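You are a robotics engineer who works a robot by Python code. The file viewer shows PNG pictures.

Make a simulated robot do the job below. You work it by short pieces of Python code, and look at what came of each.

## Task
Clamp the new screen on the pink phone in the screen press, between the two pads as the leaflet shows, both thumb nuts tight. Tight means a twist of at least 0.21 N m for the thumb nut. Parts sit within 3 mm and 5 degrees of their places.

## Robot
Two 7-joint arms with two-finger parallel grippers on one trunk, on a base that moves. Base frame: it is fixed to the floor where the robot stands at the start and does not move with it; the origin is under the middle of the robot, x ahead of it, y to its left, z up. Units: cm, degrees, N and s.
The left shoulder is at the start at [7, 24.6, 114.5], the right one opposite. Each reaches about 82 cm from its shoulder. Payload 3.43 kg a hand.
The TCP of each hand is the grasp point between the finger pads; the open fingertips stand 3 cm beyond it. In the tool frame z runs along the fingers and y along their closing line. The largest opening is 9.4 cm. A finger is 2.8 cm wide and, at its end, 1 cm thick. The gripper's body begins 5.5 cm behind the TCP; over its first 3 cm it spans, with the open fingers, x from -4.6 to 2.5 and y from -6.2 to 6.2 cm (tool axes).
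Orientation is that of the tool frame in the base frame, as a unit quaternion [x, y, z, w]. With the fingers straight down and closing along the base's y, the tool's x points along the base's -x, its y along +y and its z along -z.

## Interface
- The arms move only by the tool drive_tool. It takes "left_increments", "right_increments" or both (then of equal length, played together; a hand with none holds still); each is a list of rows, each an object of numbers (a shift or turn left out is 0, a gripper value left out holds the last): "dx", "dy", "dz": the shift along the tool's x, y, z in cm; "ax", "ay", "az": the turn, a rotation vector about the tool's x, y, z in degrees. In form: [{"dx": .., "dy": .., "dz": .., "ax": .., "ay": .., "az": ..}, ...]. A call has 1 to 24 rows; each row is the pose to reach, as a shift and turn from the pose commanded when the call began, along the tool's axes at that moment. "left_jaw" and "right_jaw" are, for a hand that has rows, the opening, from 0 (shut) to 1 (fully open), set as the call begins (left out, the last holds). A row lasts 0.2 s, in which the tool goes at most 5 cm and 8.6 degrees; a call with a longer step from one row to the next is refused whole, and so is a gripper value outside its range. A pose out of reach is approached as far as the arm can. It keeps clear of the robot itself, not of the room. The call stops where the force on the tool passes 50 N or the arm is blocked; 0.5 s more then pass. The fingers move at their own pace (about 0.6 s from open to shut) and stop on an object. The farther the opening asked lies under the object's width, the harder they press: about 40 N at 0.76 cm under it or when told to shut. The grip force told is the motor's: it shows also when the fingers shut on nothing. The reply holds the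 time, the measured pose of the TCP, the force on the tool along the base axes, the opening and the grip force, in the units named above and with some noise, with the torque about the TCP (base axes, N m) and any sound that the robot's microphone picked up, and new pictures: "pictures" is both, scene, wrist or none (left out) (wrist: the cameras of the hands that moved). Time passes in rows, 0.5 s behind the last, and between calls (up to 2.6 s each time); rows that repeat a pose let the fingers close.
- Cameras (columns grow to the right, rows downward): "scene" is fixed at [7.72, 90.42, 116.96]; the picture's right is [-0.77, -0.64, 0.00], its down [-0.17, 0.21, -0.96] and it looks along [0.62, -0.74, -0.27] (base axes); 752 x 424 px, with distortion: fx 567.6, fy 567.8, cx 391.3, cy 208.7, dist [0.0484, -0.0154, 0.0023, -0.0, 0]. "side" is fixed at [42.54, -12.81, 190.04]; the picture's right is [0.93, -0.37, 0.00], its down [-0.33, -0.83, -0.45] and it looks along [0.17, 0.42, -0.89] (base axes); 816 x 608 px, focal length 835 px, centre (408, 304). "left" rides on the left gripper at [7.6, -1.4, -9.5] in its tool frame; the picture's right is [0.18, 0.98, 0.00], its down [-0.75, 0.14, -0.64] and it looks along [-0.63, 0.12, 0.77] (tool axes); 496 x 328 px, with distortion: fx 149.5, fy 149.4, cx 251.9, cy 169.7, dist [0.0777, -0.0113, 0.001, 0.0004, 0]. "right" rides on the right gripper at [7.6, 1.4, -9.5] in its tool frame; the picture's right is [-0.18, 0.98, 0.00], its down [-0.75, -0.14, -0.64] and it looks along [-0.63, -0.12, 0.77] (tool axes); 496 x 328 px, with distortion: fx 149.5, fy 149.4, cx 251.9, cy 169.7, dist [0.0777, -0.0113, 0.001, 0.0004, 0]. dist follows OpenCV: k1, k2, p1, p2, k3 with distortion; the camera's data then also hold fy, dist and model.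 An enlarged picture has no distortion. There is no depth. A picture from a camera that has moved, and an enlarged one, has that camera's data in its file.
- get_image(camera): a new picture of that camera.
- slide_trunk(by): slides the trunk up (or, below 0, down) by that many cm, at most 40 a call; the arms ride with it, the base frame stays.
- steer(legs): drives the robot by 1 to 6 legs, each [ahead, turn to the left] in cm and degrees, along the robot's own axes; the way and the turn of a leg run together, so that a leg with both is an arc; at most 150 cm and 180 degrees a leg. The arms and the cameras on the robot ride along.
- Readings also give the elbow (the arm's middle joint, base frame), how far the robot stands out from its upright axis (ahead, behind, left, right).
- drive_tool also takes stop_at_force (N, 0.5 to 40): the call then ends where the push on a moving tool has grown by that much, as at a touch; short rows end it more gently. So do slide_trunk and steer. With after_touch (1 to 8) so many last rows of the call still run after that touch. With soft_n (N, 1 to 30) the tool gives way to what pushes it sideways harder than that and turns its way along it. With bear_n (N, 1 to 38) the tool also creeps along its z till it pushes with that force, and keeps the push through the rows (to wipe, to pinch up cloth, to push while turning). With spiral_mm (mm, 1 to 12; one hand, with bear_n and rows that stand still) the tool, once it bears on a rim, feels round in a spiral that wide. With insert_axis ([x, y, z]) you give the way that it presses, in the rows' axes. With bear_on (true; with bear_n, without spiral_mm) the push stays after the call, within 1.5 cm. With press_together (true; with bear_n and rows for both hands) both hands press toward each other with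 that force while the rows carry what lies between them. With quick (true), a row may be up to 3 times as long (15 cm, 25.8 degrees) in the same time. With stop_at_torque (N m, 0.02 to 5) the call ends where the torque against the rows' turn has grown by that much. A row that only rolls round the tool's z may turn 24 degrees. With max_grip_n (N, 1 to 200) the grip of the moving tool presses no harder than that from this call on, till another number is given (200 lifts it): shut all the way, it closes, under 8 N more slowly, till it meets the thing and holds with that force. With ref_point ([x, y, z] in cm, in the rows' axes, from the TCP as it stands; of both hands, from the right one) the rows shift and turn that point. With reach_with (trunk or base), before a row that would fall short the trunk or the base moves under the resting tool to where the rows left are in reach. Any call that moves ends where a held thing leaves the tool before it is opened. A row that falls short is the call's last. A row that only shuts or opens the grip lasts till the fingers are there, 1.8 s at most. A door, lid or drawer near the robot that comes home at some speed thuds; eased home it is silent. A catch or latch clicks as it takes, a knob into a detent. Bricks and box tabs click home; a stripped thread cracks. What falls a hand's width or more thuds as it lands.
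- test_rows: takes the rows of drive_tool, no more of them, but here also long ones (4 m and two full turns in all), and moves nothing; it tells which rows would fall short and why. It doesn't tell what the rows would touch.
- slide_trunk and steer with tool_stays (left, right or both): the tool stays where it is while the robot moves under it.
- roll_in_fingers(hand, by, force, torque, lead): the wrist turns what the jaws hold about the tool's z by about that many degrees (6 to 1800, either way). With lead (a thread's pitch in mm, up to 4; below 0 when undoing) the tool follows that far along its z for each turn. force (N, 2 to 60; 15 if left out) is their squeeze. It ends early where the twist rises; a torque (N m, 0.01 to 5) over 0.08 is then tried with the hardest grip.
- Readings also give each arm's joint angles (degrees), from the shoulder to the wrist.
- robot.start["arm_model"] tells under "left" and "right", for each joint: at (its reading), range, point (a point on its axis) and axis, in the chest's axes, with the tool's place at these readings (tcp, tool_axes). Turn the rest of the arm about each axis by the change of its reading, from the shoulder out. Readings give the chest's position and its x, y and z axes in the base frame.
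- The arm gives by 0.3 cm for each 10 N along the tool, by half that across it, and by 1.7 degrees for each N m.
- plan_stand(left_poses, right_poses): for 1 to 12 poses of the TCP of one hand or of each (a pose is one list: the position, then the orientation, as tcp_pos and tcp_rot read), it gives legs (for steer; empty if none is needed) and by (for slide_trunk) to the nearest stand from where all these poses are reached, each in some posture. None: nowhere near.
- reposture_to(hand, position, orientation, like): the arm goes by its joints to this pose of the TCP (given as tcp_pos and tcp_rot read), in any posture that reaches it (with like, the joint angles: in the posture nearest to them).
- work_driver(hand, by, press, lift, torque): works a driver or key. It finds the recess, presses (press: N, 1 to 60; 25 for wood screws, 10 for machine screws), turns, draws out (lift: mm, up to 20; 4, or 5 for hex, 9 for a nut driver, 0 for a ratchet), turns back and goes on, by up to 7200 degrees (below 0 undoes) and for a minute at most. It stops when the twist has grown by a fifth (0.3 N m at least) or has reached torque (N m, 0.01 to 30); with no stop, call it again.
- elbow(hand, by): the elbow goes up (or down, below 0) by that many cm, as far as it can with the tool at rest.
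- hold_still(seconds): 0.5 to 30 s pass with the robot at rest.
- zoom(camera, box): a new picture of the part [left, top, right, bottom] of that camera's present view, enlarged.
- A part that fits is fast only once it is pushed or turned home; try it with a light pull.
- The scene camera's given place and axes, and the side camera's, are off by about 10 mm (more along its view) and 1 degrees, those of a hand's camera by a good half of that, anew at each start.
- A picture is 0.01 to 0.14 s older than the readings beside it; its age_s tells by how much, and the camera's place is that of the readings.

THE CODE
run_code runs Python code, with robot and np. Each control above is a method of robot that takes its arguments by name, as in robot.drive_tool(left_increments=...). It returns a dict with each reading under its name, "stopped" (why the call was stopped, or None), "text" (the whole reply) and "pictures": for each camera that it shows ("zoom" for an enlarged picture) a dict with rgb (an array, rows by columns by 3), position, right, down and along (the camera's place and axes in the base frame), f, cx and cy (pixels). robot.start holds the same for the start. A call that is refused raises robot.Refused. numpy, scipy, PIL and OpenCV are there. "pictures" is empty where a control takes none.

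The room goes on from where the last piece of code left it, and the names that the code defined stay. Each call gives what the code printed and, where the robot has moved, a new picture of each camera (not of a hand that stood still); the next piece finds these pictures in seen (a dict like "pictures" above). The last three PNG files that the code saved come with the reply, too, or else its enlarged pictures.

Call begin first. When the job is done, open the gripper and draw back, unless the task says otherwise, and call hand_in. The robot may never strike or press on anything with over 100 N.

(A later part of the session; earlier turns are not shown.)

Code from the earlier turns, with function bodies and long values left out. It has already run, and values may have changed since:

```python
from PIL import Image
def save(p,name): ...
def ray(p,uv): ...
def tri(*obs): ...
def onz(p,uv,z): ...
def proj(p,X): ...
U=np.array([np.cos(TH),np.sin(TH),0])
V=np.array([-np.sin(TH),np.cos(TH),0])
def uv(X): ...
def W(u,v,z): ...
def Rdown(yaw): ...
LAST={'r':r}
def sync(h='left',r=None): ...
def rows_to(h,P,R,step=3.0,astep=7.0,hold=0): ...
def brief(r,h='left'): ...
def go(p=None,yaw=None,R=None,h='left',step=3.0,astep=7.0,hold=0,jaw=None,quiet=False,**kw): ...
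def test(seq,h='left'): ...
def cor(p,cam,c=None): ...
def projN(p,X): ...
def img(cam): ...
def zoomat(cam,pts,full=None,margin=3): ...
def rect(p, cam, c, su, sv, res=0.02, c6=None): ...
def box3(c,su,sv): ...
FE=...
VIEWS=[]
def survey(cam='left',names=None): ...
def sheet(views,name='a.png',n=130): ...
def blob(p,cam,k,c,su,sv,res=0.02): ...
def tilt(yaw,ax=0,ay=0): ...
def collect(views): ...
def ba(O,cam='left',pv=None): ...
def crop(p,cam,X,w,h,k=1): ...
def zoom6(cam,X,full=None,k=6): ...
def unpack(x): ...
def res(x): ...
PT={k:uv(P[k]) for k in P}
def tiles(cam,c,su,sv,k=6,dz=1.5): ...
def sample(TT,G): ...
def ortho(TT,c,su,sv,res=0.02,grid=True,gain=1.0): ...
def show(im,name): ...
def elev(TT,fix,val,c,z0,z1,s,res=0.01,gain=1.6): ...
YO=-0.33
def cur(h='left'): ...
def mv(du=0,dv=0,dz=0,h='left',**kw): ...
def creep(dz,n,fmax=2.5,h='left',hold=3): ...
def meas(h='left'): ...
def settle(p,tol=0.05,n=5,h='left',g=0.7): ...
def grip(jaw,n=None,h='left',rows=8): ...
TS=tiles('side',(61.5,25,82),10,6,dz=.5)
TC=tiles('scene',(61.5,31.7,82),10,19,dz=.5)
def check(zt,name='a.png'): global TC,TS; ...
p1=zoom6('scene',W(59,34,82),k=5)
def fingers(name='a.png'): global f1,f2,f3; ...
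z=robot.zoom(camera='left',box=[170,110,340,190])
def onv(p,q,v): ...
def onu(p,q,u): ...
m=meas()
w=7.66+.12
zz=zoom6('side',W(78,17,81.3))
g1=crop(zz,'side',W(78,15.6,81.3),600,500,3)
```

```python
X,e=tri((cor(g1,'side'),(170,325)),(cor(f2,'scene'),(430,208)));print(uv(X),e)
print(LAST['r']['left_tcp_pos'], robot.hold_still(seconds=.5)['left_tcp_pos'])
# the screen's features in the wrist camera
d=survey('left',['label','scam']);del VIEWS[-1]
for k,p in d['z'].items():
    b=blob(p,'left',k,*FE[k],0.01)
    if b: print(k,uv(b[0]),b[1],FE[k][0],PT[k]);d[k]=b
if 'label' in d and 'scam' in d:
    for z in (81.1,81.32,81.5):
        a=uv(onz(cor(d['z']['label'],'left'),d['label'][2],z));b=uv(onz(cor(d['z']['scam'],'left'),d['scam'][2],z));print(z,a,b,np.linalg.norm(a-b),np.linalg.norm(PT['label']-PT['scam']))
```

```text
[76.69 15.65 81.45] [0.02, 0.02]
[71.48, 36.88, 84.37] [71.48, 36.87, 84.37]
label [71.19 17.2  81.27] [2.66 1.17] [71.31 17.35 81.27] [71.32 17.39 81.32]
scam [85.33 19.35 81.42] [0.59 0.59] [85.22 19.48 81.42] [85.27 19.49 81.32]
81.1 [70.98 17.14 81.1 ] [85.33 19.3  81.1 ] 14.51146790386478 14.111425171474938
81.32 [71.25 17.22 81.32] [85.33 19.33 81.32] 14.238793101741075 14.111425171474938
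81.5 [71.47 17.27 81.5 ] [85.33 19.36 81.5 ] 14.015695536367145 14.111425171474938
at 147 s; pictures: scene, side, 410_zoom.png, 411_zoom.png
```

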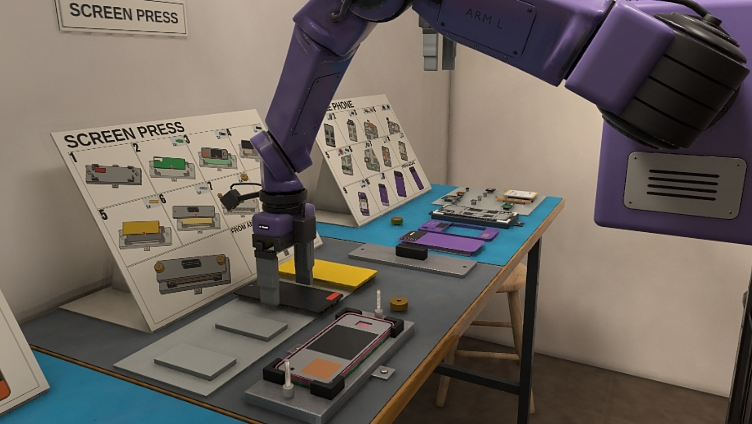

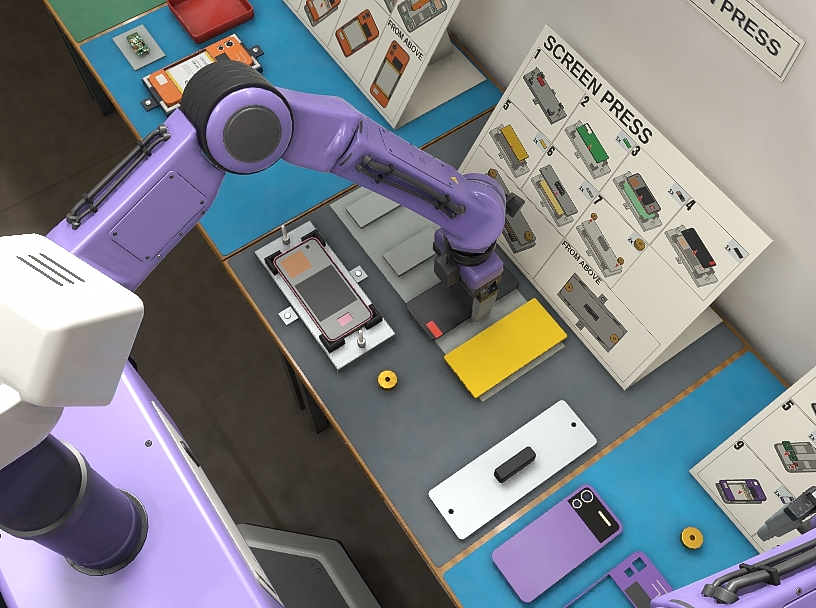

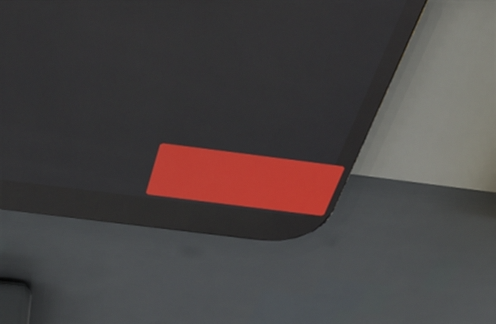

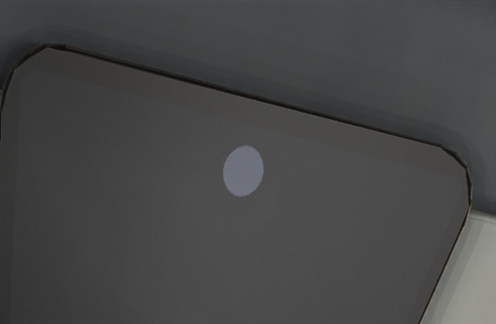

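```python
mv(0.03,0.03,-0.3,step=.15,hold=3)
fingers()
zz=zoom6('side',W(78,17,81.3));g1=crop(zz,'side',W(78,15.6,81.3),600,500,3);save(g1,'b.png')
```

```text
t147.9 left uvz [78.15 19.54 84.1 ] ypr [179.77   0.13   0.1 ] F [-0.2  0.5  0.1] T [-0.03 -0.03  0.  ] w 7.66 g 0.1 stop None
   | left joints allow a turn about the tool's z of: [60.0, -180.0]
at 148 s; pictures: scene, left, side, a.png, b.png
```

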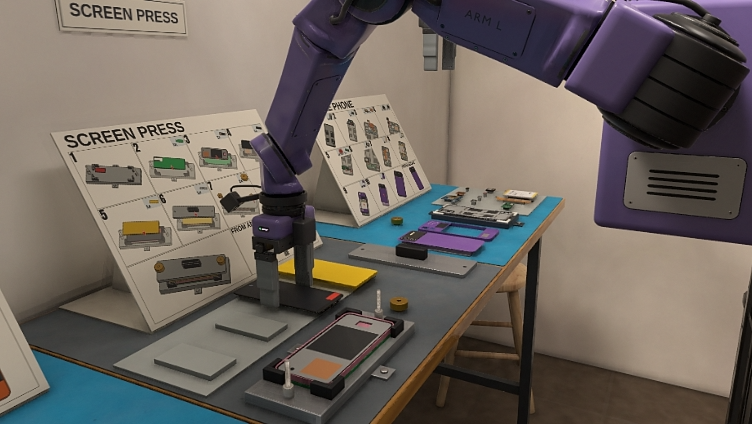

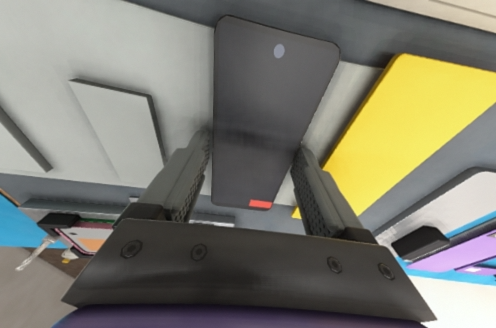

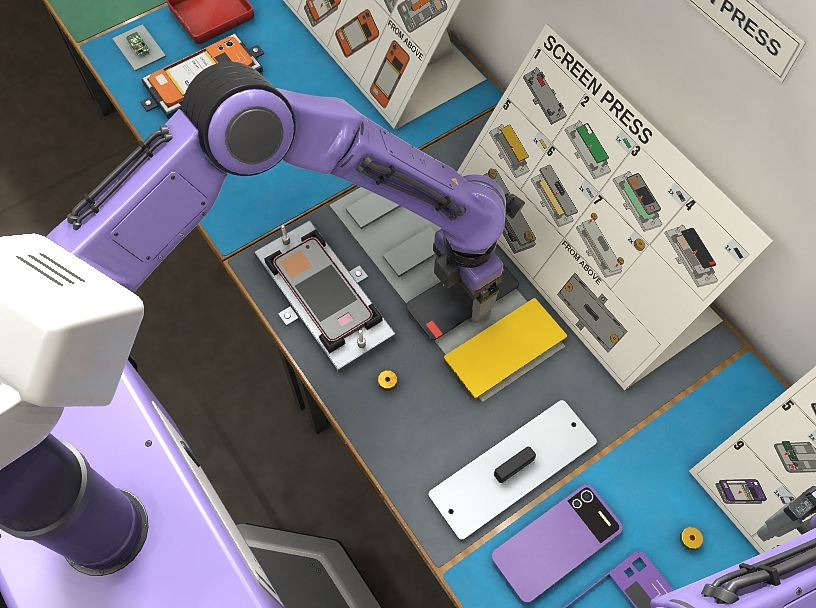

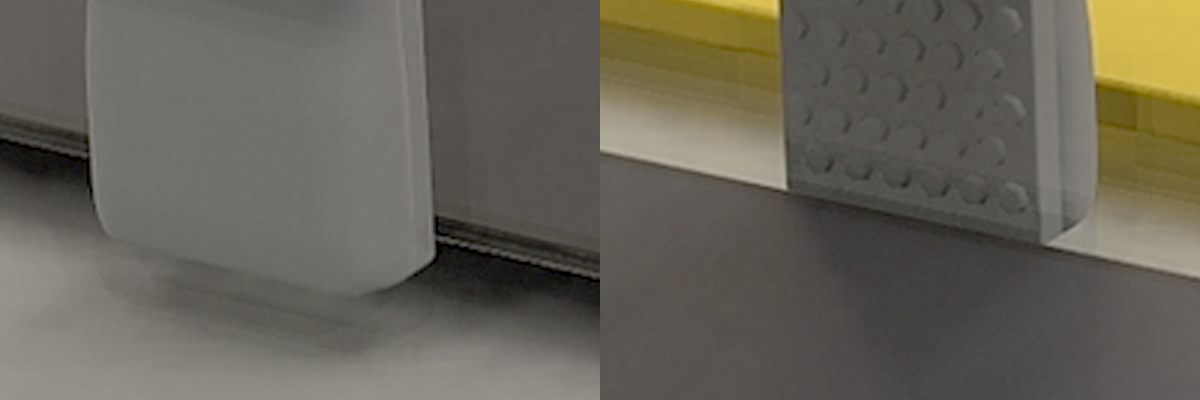

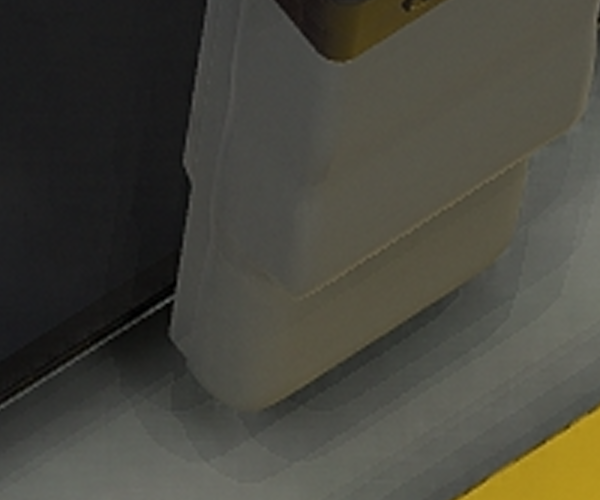

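```python
X,e=tri((cor(g1,'side'),(171,339)),(cor(f2,'scene'),(440,247)));print(uv(X),e)
grip(0,12); zg=meas()[2]
fingers()
mv(dz=1.2,step=.3,hold=2)
p1=zoom6('scene',W(78,19.5,82),k=4.5);save(p1,'b.png')
```

```text
[76.72 15.65 81.13] [0.0, 0.0]
t150.5 left uvz [78.19 19.69 84.13] ypr [179.77   0.13   0.1 ] F [ 0.4 -0.3  0.4] T [-0.02 -0.05 -0.02] w 7.24 g 11.1 stop None
   | left joints allow a turn about the tool's z of: [60.0, -180.0]
t152.0 left uvz [78.17 19.74 85.21] ypr [179.77   0.13   0.1 ] F [-0.1  0.8 -0.7] T [ 0.    0.02 -0.02] w 7.24 g 11.0 stop None
   | left joints allow a turn about the tool's z of: [60.0, -180.0]
at 152 s; pictures: scene, left, side, a.png, b.png
```

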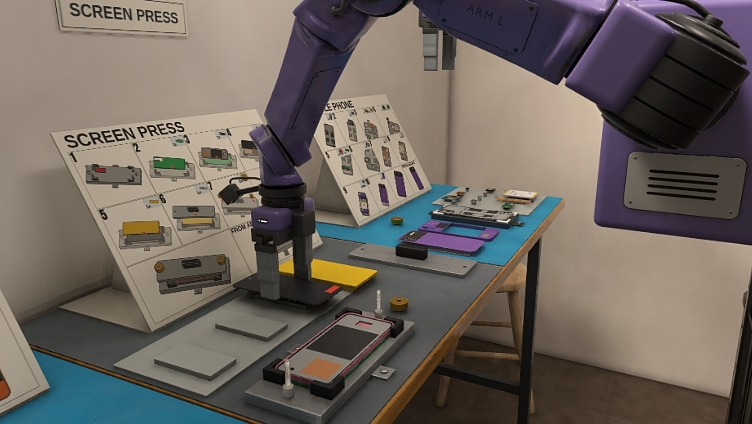

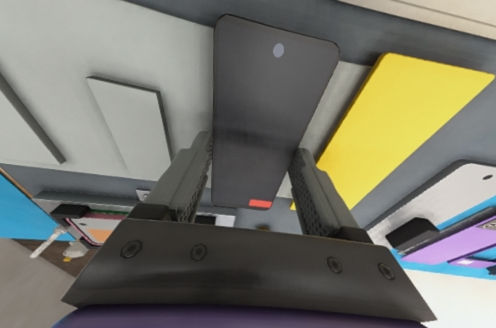

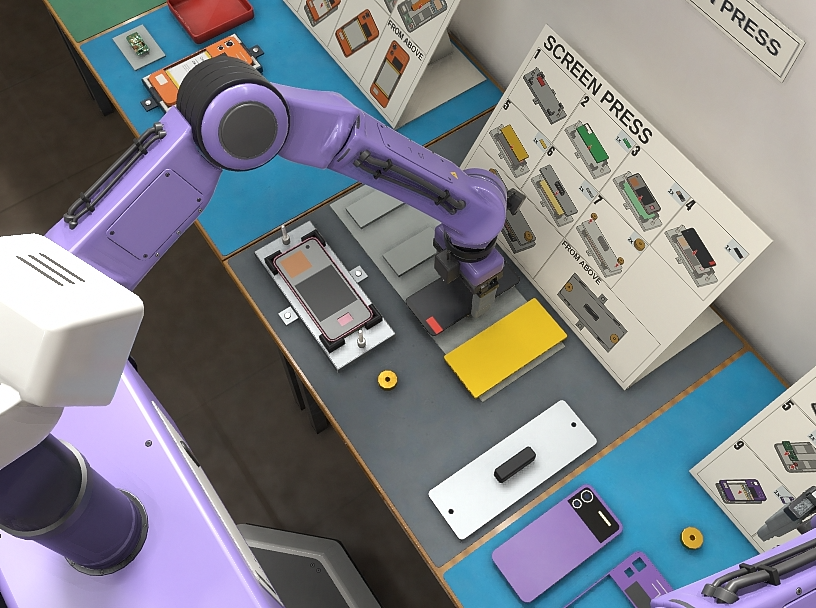

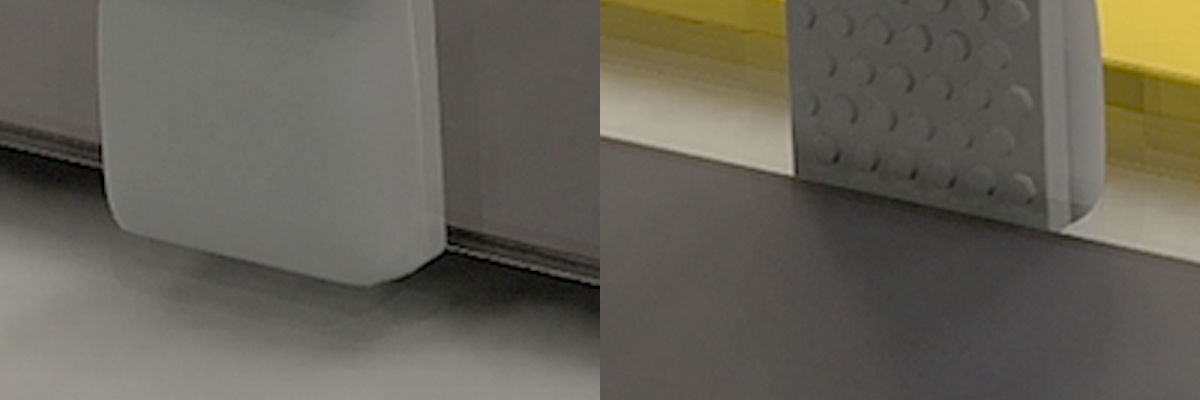

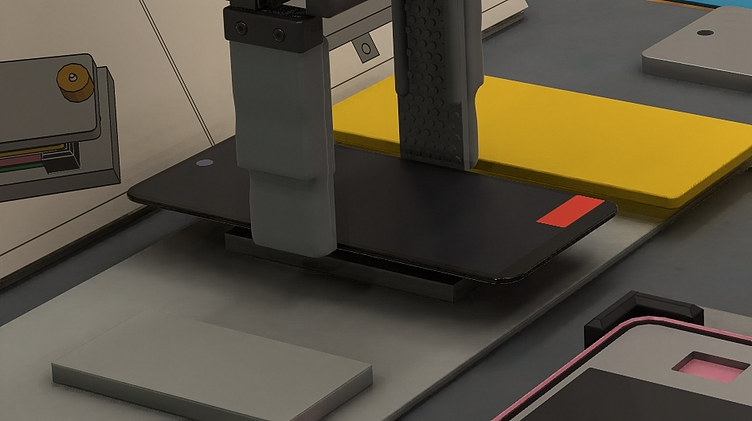

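```python
mv(dz=5.5,step=1.2,quiet=True)
go((70,25,91.5),-135,step=1.5,astep=4,quiet=True)
go((61.43,31.7,91),-90+YO,step=1.5,astep=4,hold=1)
go((61.43,31.7,86.3),step=.8,hold=3)
check(meas()[2]-zg+81.32+.1)
```

```text
t159.5 left uvz [61.43 31.69 90.96] ypr [-90.38  -0.07   0.09] F [-0.3  0.4 -0.5] T [-0.02  0.    0.03] w 7.24 g 11.2 stop None
   | left joints allow a turn about the tool's z of: [150.0, -120.0]
t161.4 left uvz [61.49 31.79 86.1 ] ypr [-90.38  -0.09  -0.07] F [-0.2  1.5 -0.4] T [-0.02  0.02  0.03] w 7.24 g 11.3 stop None
   | left joints allow a turn about the tool's z of: [150.0, -150.0]
plane 83.38999999999999 meas [61.49 31.79 86.1 ]
at 161 s; pictures: scene, left, side, a.png
```

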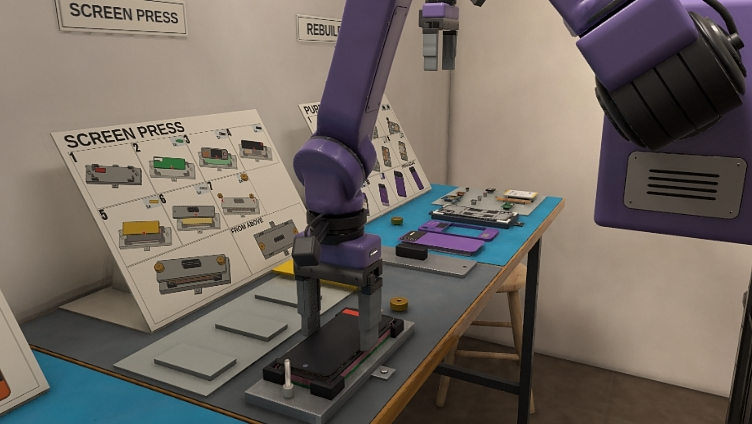

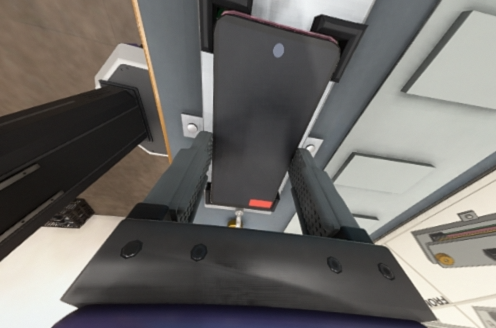

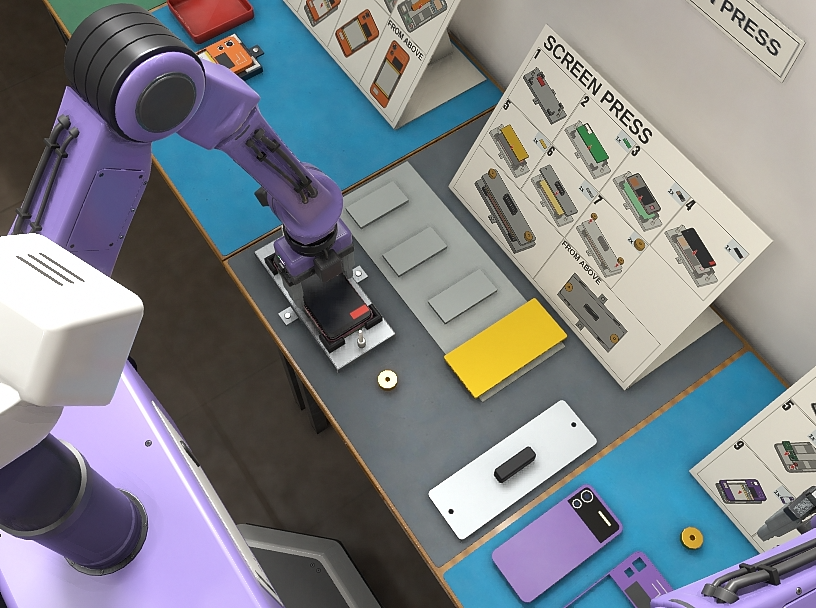

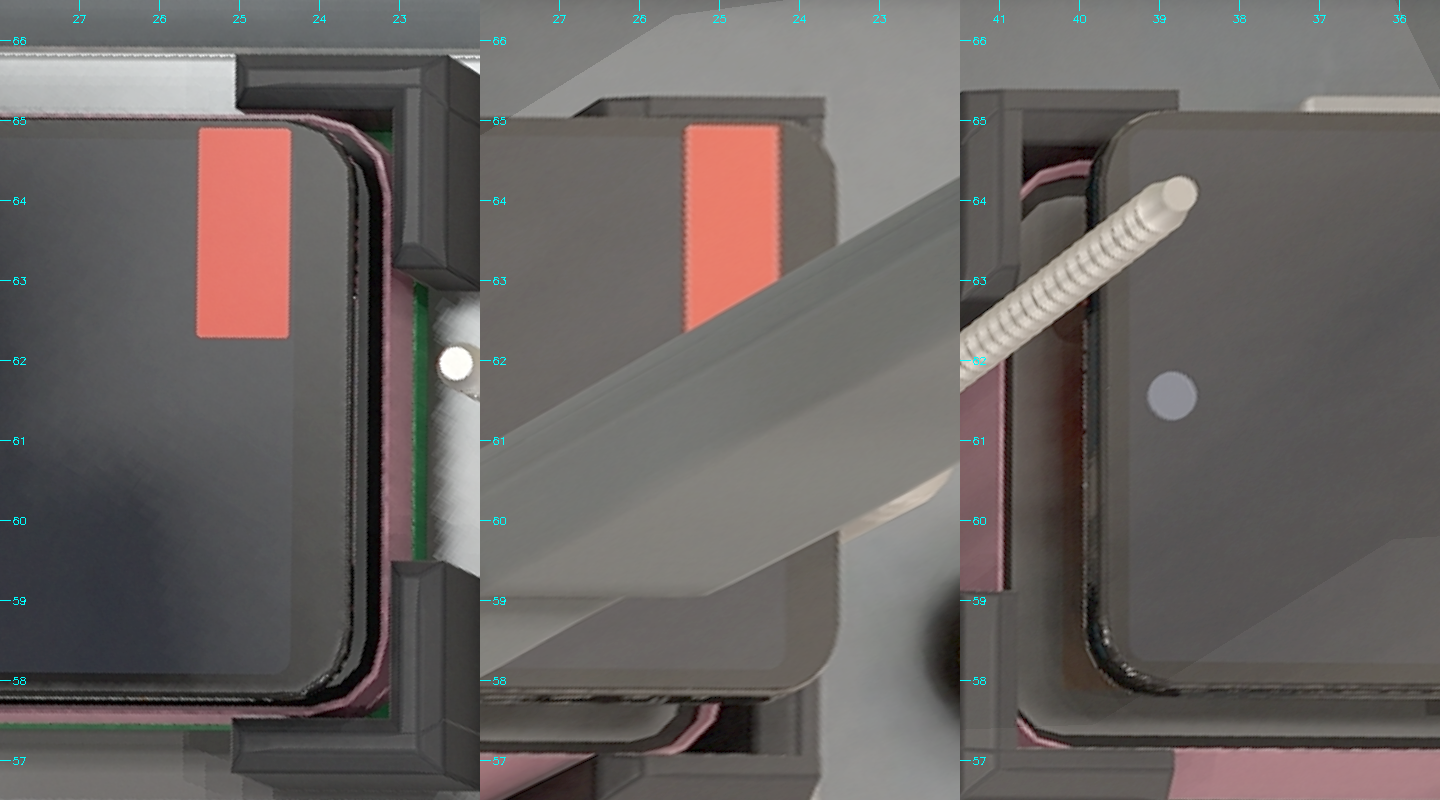

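```python
def scr(zt,verbose=True):
    ps=zoom6('side',W(63.6,25,zt)); full=img('scene'); pc=zoom6('scene',W(63.6,25,zt),full); pd=zoom6('scene',W(61.6,38.9,zt),full)
    b=blob(ps,'side','label',(63.6,24.94,zt),4,2.5,0.01); Ls=uv(b[0])
    im,us,vs=rect(pc,'scene',(64.3,24.94,zt),0.8,3.5,0.01); f=im.astype(float); s=(f[...,0]-f[...,1]).mean(0); s=s>(s.max()+s.min())/2; vc=vs[s].mean()
    o=uv(cor(ps,'side')['position']);o2=uv(cor(pc,'scene')['position'])
    ks=(Ls-o)/(o[2]-zt); kc=(Ls-o2)/(o2[2]-zt)
    dz=(Ls[1]-vc)/(ks[1]-kc[1]); L=Ls-ks*dz
    b=blob(pd,'scene','scam',(61.6,38.9,zt+dz),1.3,1.6,0.01)
    D=uv(b[0]) if b else None
    eL=np.array([63.676,24.94])-L[:2]; eD=None if D is None else np.array([61.60,38.895])-D[:2]
    if verbose: print('label',np.round(L,3).tolist(),'err',np.round(eL,3).tolist(),'dot err',None if D is None else np.round(eD,3).tolist(),'cmd',cur(),'meas',meas())
    return L,eL,eD
L,eL,eD=scr(83.44)
r=mv(eL[0],eL[1],-0.3,hold=3)
L,eL,eD=scr(83.15)
r=mv(eL[0]*.7,eL[1]*.7,-0.15,hold=3)
L,eL,eD=scr(83.0)
```

```text
label [63.577, 24.933, 83.436] err [0.099, 0.007] dot err [0.094, -0.015] cmd [61.43 31.7  86.3 ] meas [61.49 31.79 86.1 ]
t162.3 left uvz [61.4  31.93 85.99] ypr [-90.38  -0.09  -0.07] F [ 1.1 -0.3 -0.3] T [-0.02  0.    0.01] w 7.24 g 11.1 stop None
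   | left joints allow a turn about the tool's z of: [150.0, -150.0]
label [63.696, 24.971, 83.189] err [-0.02, -0.031] dot err [-0.032, -0.053] cmd [61.53 31.71 86.  ] meas [61.4  31.93 85.99]
t163.4 left uvz [61.52 31.65 85.72] ypr [-90.38  -0.09  -0.07] F [ 0.3 -0.6  0.5] T [0.02 0.02 0.  ] w 7.24 g 11.2 stop None
   | left joints allow a turn about the tool's z of: [150.0, -150.0]
label [63.641, 24.928, 83.043] err [0.035, 0.012] dot err [0.024, -0.005] cmd [61.51 31.69 85.85] meas [61.52 31.65 85.72]
at 163 s; pictures: scene, left, side, 451_zoom.png, 453_zoom.png, 454_zoom.png
```

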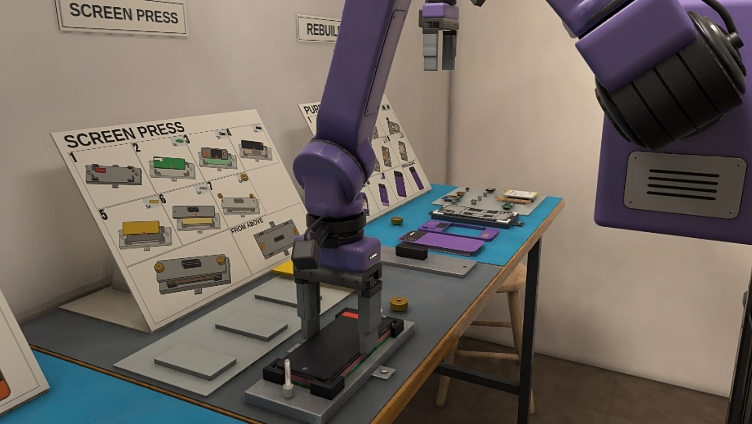

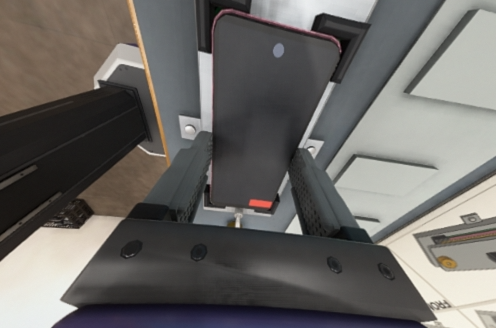

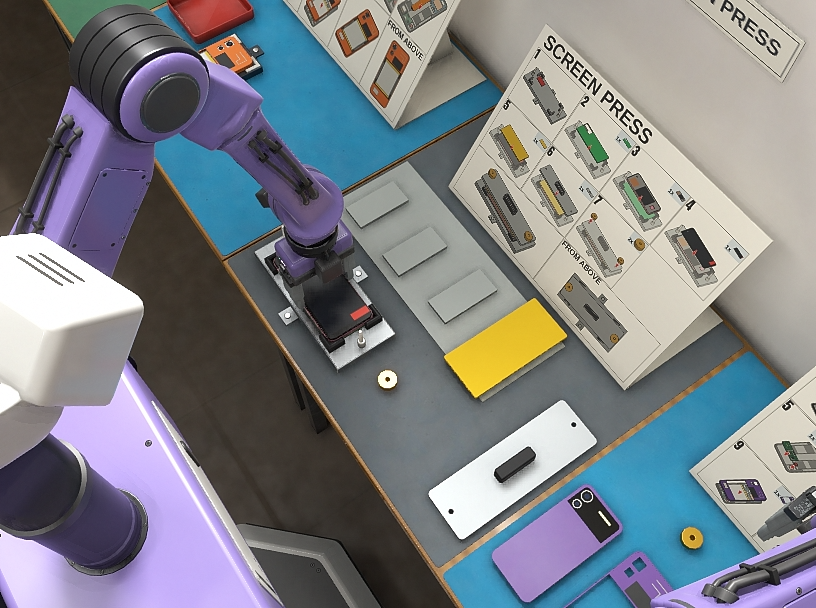

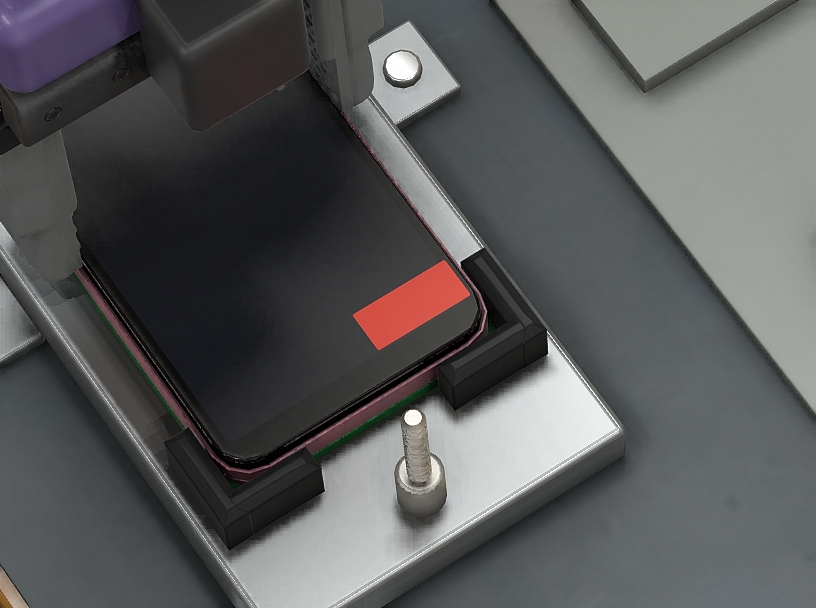

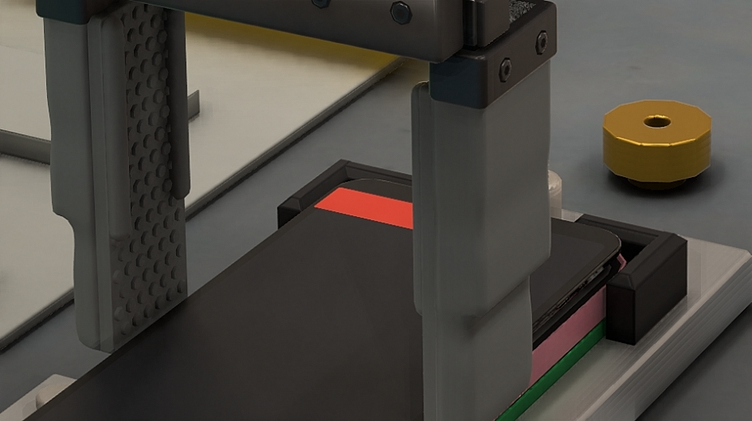

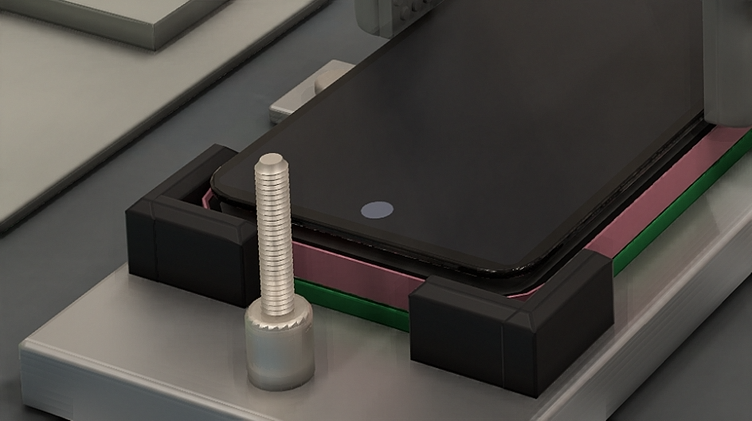

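```python
mv(0.022,0.005,-0.12,hold=3,quiet=True)
L,eL,eD=scr(82.92)
r=creep(-0.06,5,fmax=1.8,hold=5)
L,eL,eD=scr(82.8)
check(L[2])
```

```text
label [63.694, 24.944, 82.886] err [-0.018, -0.004] dot err [-0.027, -0.026] cmd [61.54 31.69 85.73] meas [61.55 31.77 85.7 ]
cmd [61.54 31.69 85.67] meas [61.58 31.77 85.65] F [-0.21 -0.88 -0.5 ] T [-0.01  0.02 -0.05]
cmd [61.54 31.69 85.61] meas [61.58 31.77 85.65] F [-0.61  0.04 -0.9 ] T [0.02 0.03 0.02]
cmd [61.54 31.69 85.55] meas [61.52 31.72 85.65] F [-1.08 -0.67  2.4 ] T [ 0.01 -0.03  0.  ]
label [63.723, 24.946, 82.784] err [-0.047, -0.006] dot err [-0.061, -0.002] cmd [61.54 31.69 85.55] meas [61.52 31.72 85.65]
plane 82.78382835141963 meas [61.52 31.72 85.65]
at 169 s; pictures: scene, side, a.png
```

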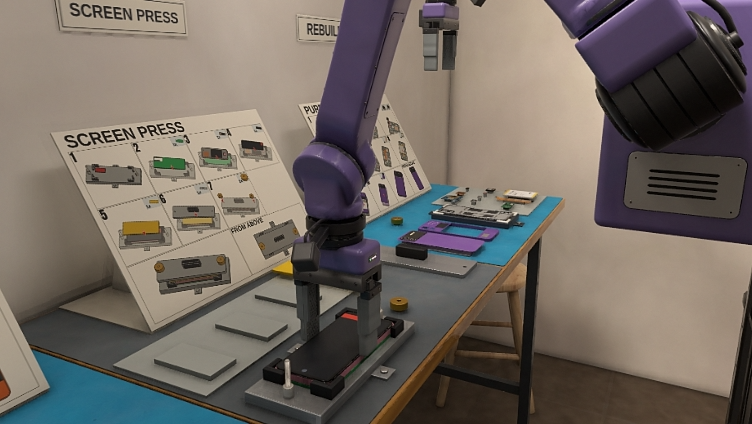

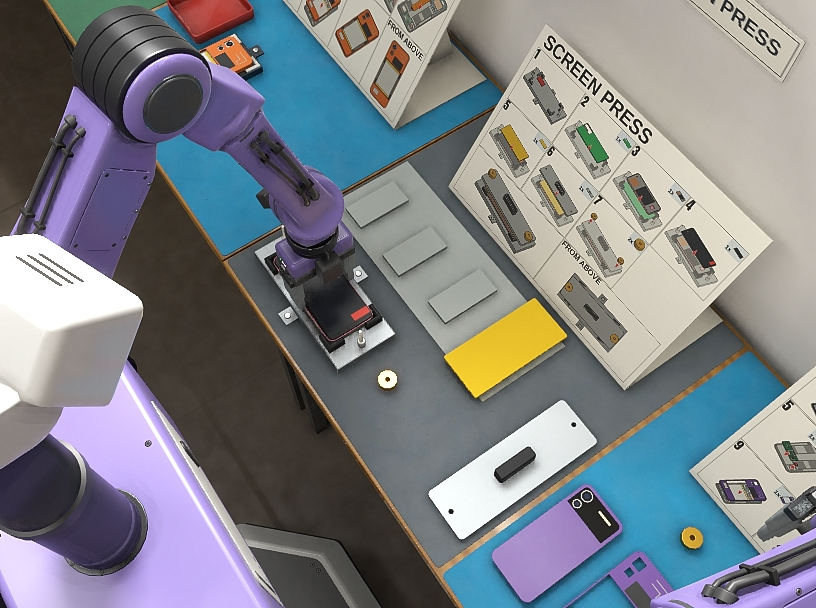

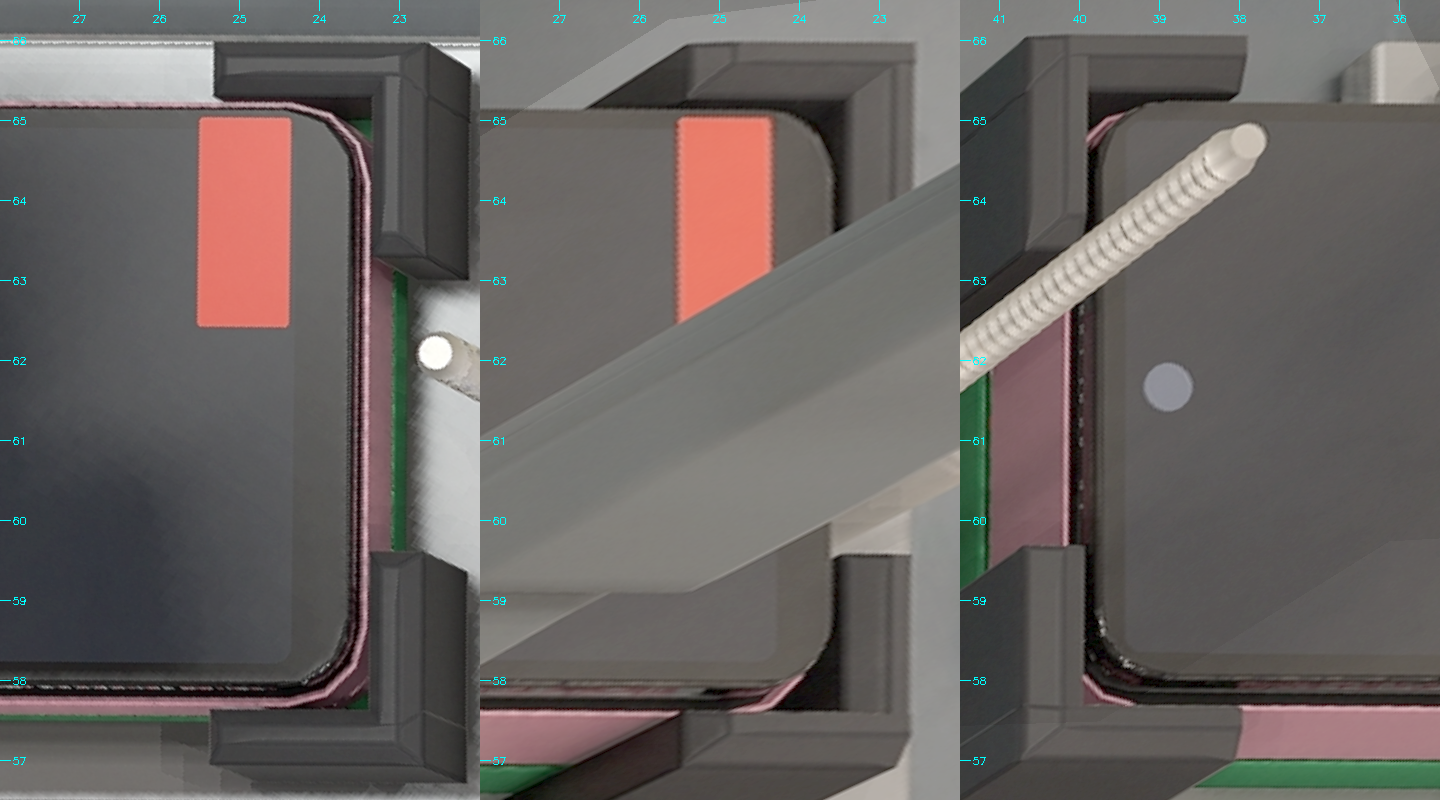

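```python
mv(-0.05,0,0.07,hold=3,quiet=True)
L,eL,eD=scr(82.8)
for i in range(4):
    e=(eL+eD)/2
    if np.abs(e).max()<0.018: break
    mv(e[0]*.7,e[1]*.7,0,hold=3,quiet=True); L,eL,eD=scr(82.8)
r=mv(dz=-0.05,hold=5); L,eL,eD=scr(82.8)
```

```text
label [63.642, 24.896, 82.789] err [0.034, 0.044] dot err [0.012, 0.039] cmd [61.49 31.69 85.62] meas [61.51 31.64 85.54]
label [63.731, 24.937, 82.79] err [-0.055, 0.003] dot err [-0.063, 0.005] cmd [61.5  31.72 85.62] meas [61.49 31.87 85.59]
label [63.732, 24.94, 82.792] err [-0.056, 0.0] dot err [-0.067, 0.0] cmd [61.46 31.72 85.62] meas [61.5  31.87 85.59]
label [63.658, 24.896, 82.79] err [0.018, 0.044] dot err [-0.002, 0.04] cmd [61.42 31.72 85.62] meas [61.43 31.83 85.59]
label [63.623, 24.97, 82.797] err [0.053, -0.03] dot err [0.039, -0.047] cmd [61.42 31.75 85.62] meas [61.46 31.74 85.58]
t175.0 left uvz [61.48 31.73 85.58] ypr [-90.45   0.     0.  ] F [-0.1  1.   2.6] T [ 0.03 -0.03  0.01] w 7.24 g 11.3 stop None
   | left joints allow a turn about the tool's z of: [150.0, -150.0]
label [63.643, 24.958, 82.785] err [0.033, -0.018] dot err [0.014, -0.017] cmd [61.42 31.75 85.57] meas [61.48 31.73 85.58]
at 175 s; pictures: scene, side, 511_zoom.png, 513_zoom.png, 514_zoom.png
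```

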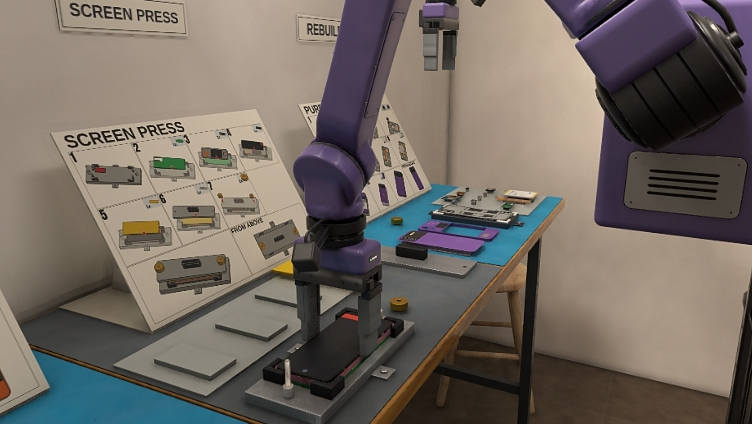

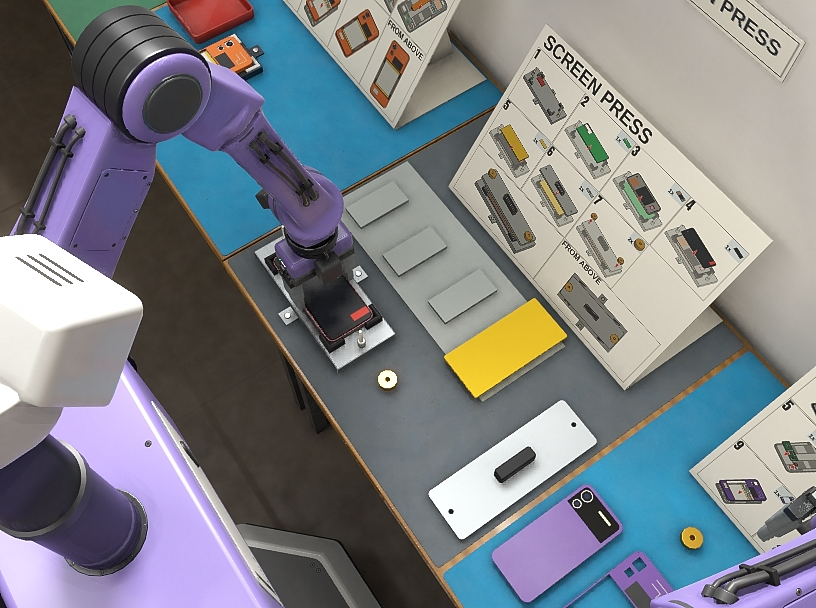

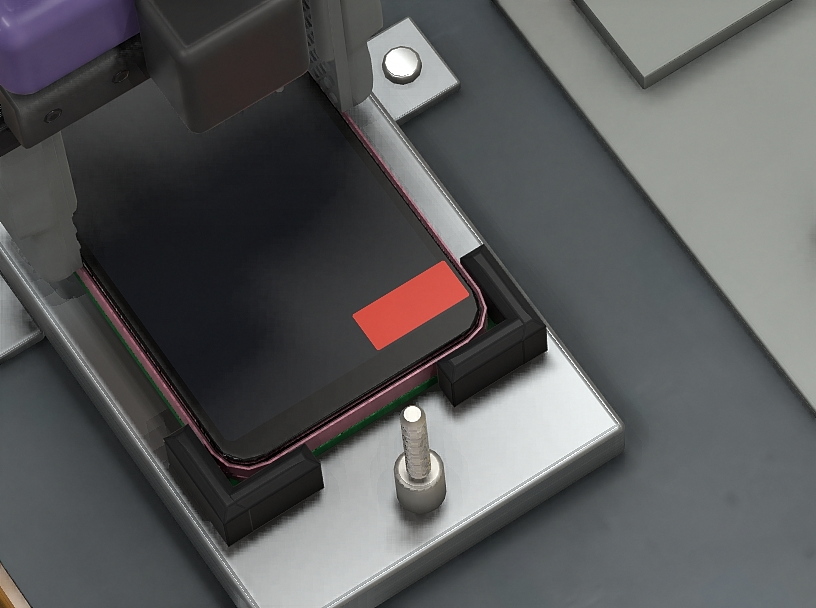

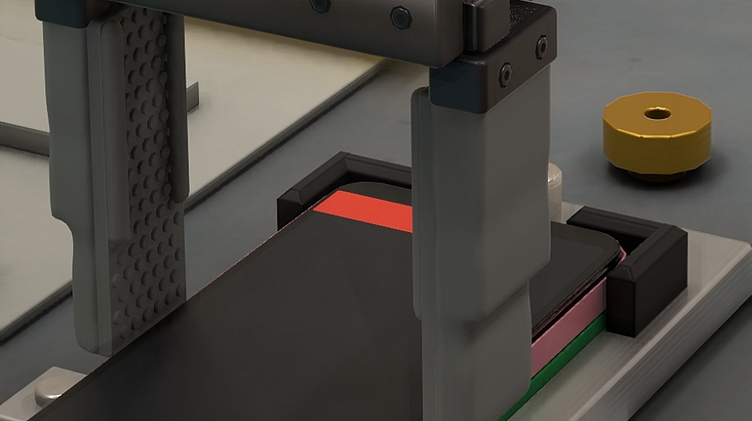

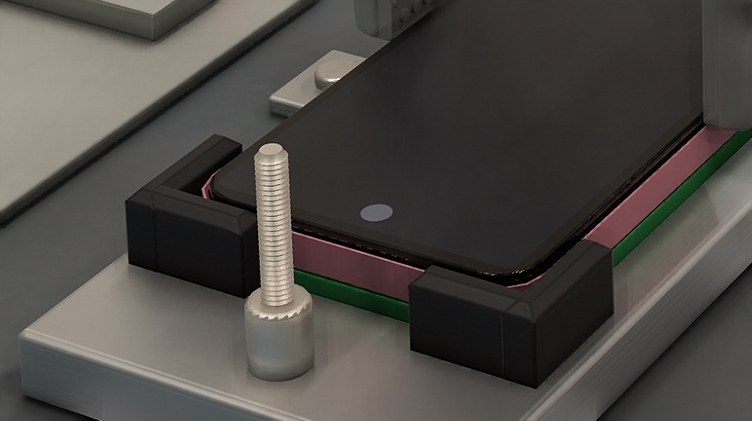

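```python
grip(0.81,rows=4)
L,eL,eD=scr(82.68)
mv(dz=0.6,step=.3,quiet=True)
grip(0.9,rows=2)
mv(dz=6,step=1.5,quiet=True)
go((70,20,92),-135,quiet=True)
go((78.03,9.3,90),-180+YO,jaw=0.92,hold=1)
L,eL,eD=scr(82.66)
check(82.64)
p1=zoom6('scene',W(59,34,82),k=5);save(p1,'b.png')
```

```text
t176.2 left uvz [61.57 31.65 85.5 ] ypr [-90.45   0.     0.  ] F [-0.7  0.4  0.8] T [-0.01  0.01 -0.01] w 7.64 g 0.0 stop None
   | left joints allow a turn about the tool's z of: [150.0, -150.0]
label [63.672, 24.97, 82.68] err [0.004, -0.03] dot err [0.02, -0.039] cmd [61.42 31.75 85.57] meas [61.57 31.65 85.5 ]
t178.1 left uvz [61.58 31.73 86.02] ypr [-90.45   0.     0.  ] F [ 0.3 -0.4  0.5] T [ 0.02 -0.02  0.  ] w 8.45 g 0.0 stop None
   | left joints allow a turn about the tool's z of: [150.0, -150.0]
t183.6 left uvz [78.02  9.37 90.07] ypr [179.89  -0.1    0.13] F [0.1 0.4 0. ] T [-0.02 -0.01  0.  ] w 8.62 g 0.1 stop None
   | left joints allow a turn about the tool's z of: [70.0, -110.0]
label [63.674, 24.969, 82.679] err [0.002, -0.029] dot err [0.022, -0.042] cmd [78.03  9.3  90.  ] meas [78.02  9.37 90.07]
plane 82.64 meas [78.02  9.37 90.07]
at 184 s; pictures: scene, left, side, a.png, b.png
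```

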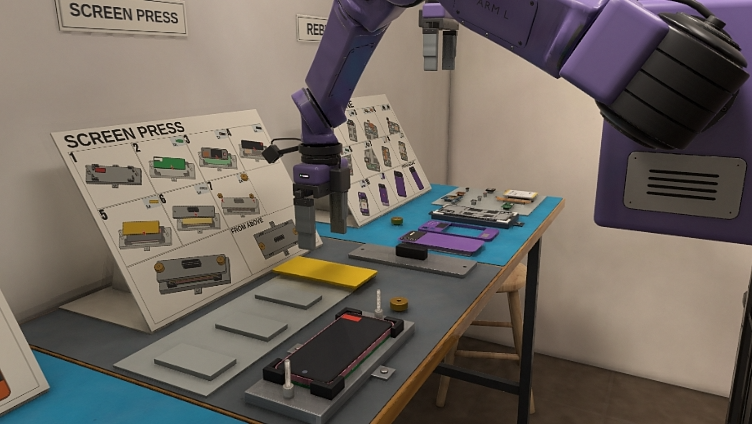

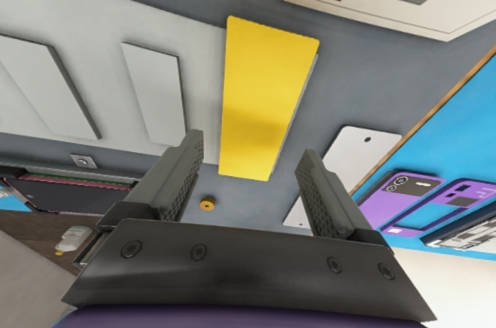

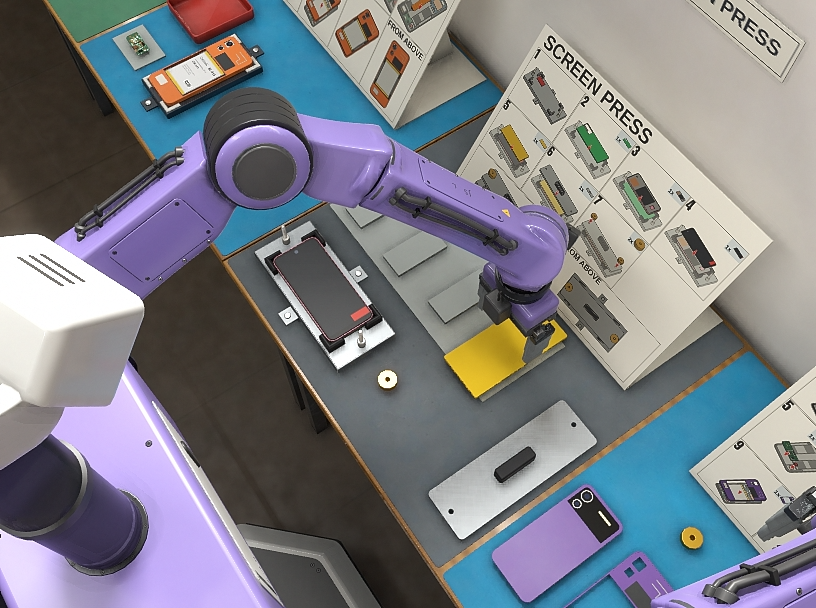

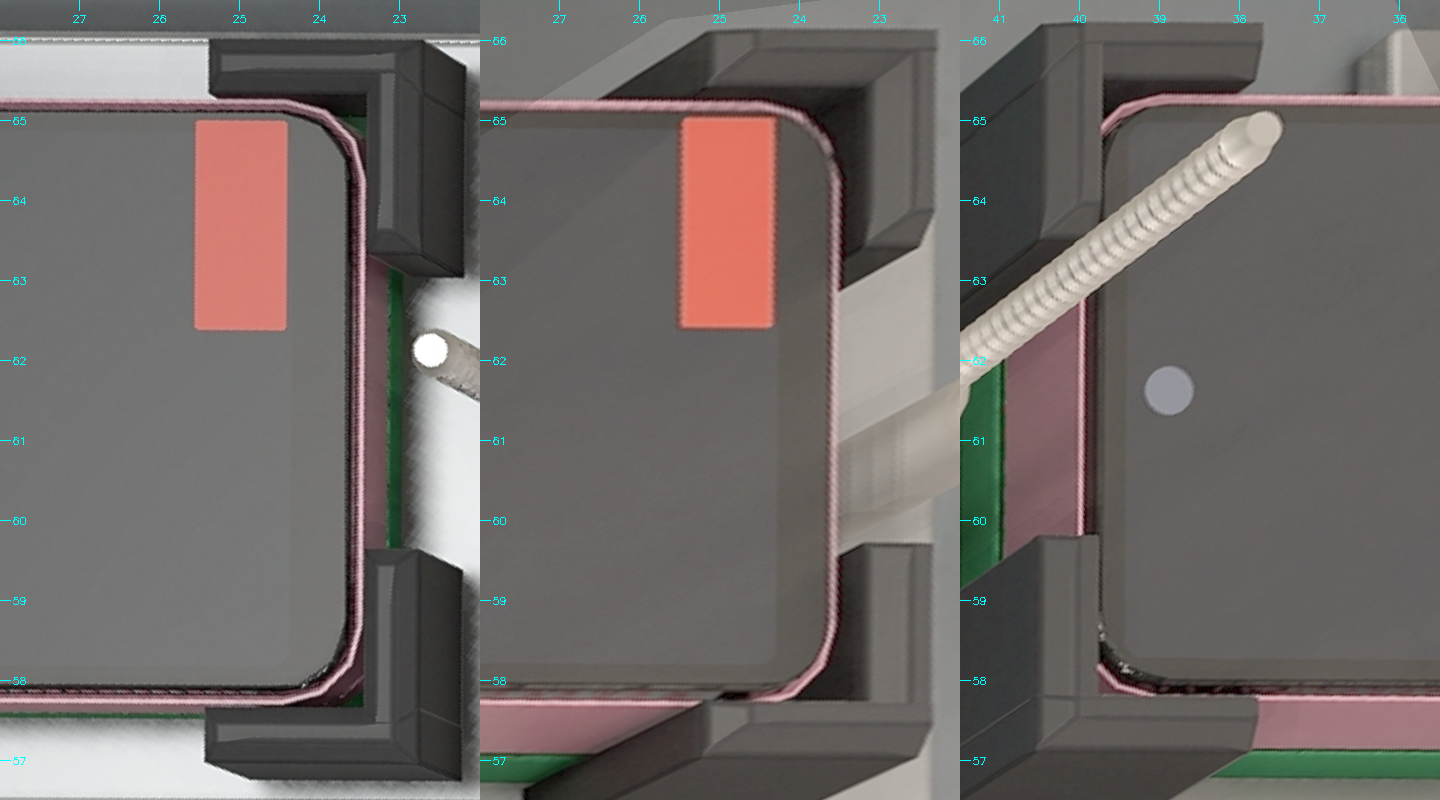

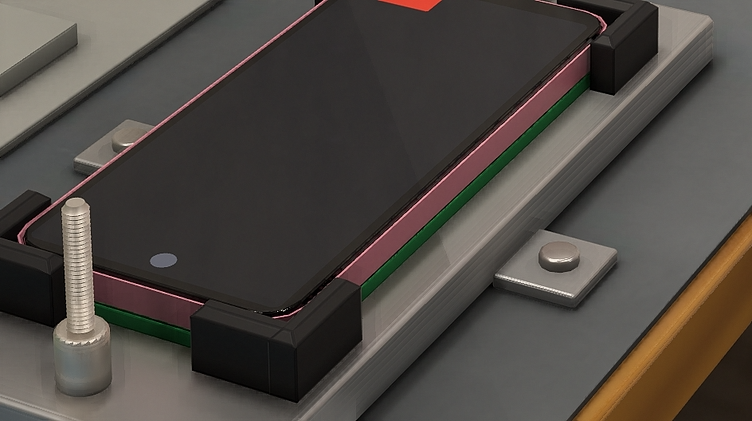

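```python
go((78.05,9.32,85.5),step=1.5,quiet=True)
go((78.05,9.32,84.2),step=.5,hold=2,stop_at_force=6)
grip(0,15); zgc=cur()[2]
fingers()
mv(dz=1.2,step=.4,hold=2)
```

```text
t186.0 left uvz [78.06  9.25 84.13] ypr [179.9   -0.09   0.24] F [0.1 0.2 0.4] T [-0.03 -0.02 -0.01] w 8.62 g 0.1 stop None
   | left joints allow a turn about the tool's z of: [70.0, -110.0]
t189.1 left uvz [78.07  9.26 84.09] ypr [179.66  -0.09   0.24] F [-0.4 -0.3  0.8] T [ 0.    0.   -0.02] w 7.55 g 11.7 stop None
   | left joints allow a turn about the tool's z of: [70.0, -110.0]
t190.4 left uvz [78.07  9.38 85.29] ypr [179.66  -0.09   0.24] F [ 0.1  1.  -0.7] T [ 0.01 -0.01  0.  ] w 7.55 g 11.7 stop None
   | left joints allow a turn about the tool's z of: [70.0, -110.0]
at 190 s; pictures: scene, left, side, a.png
```

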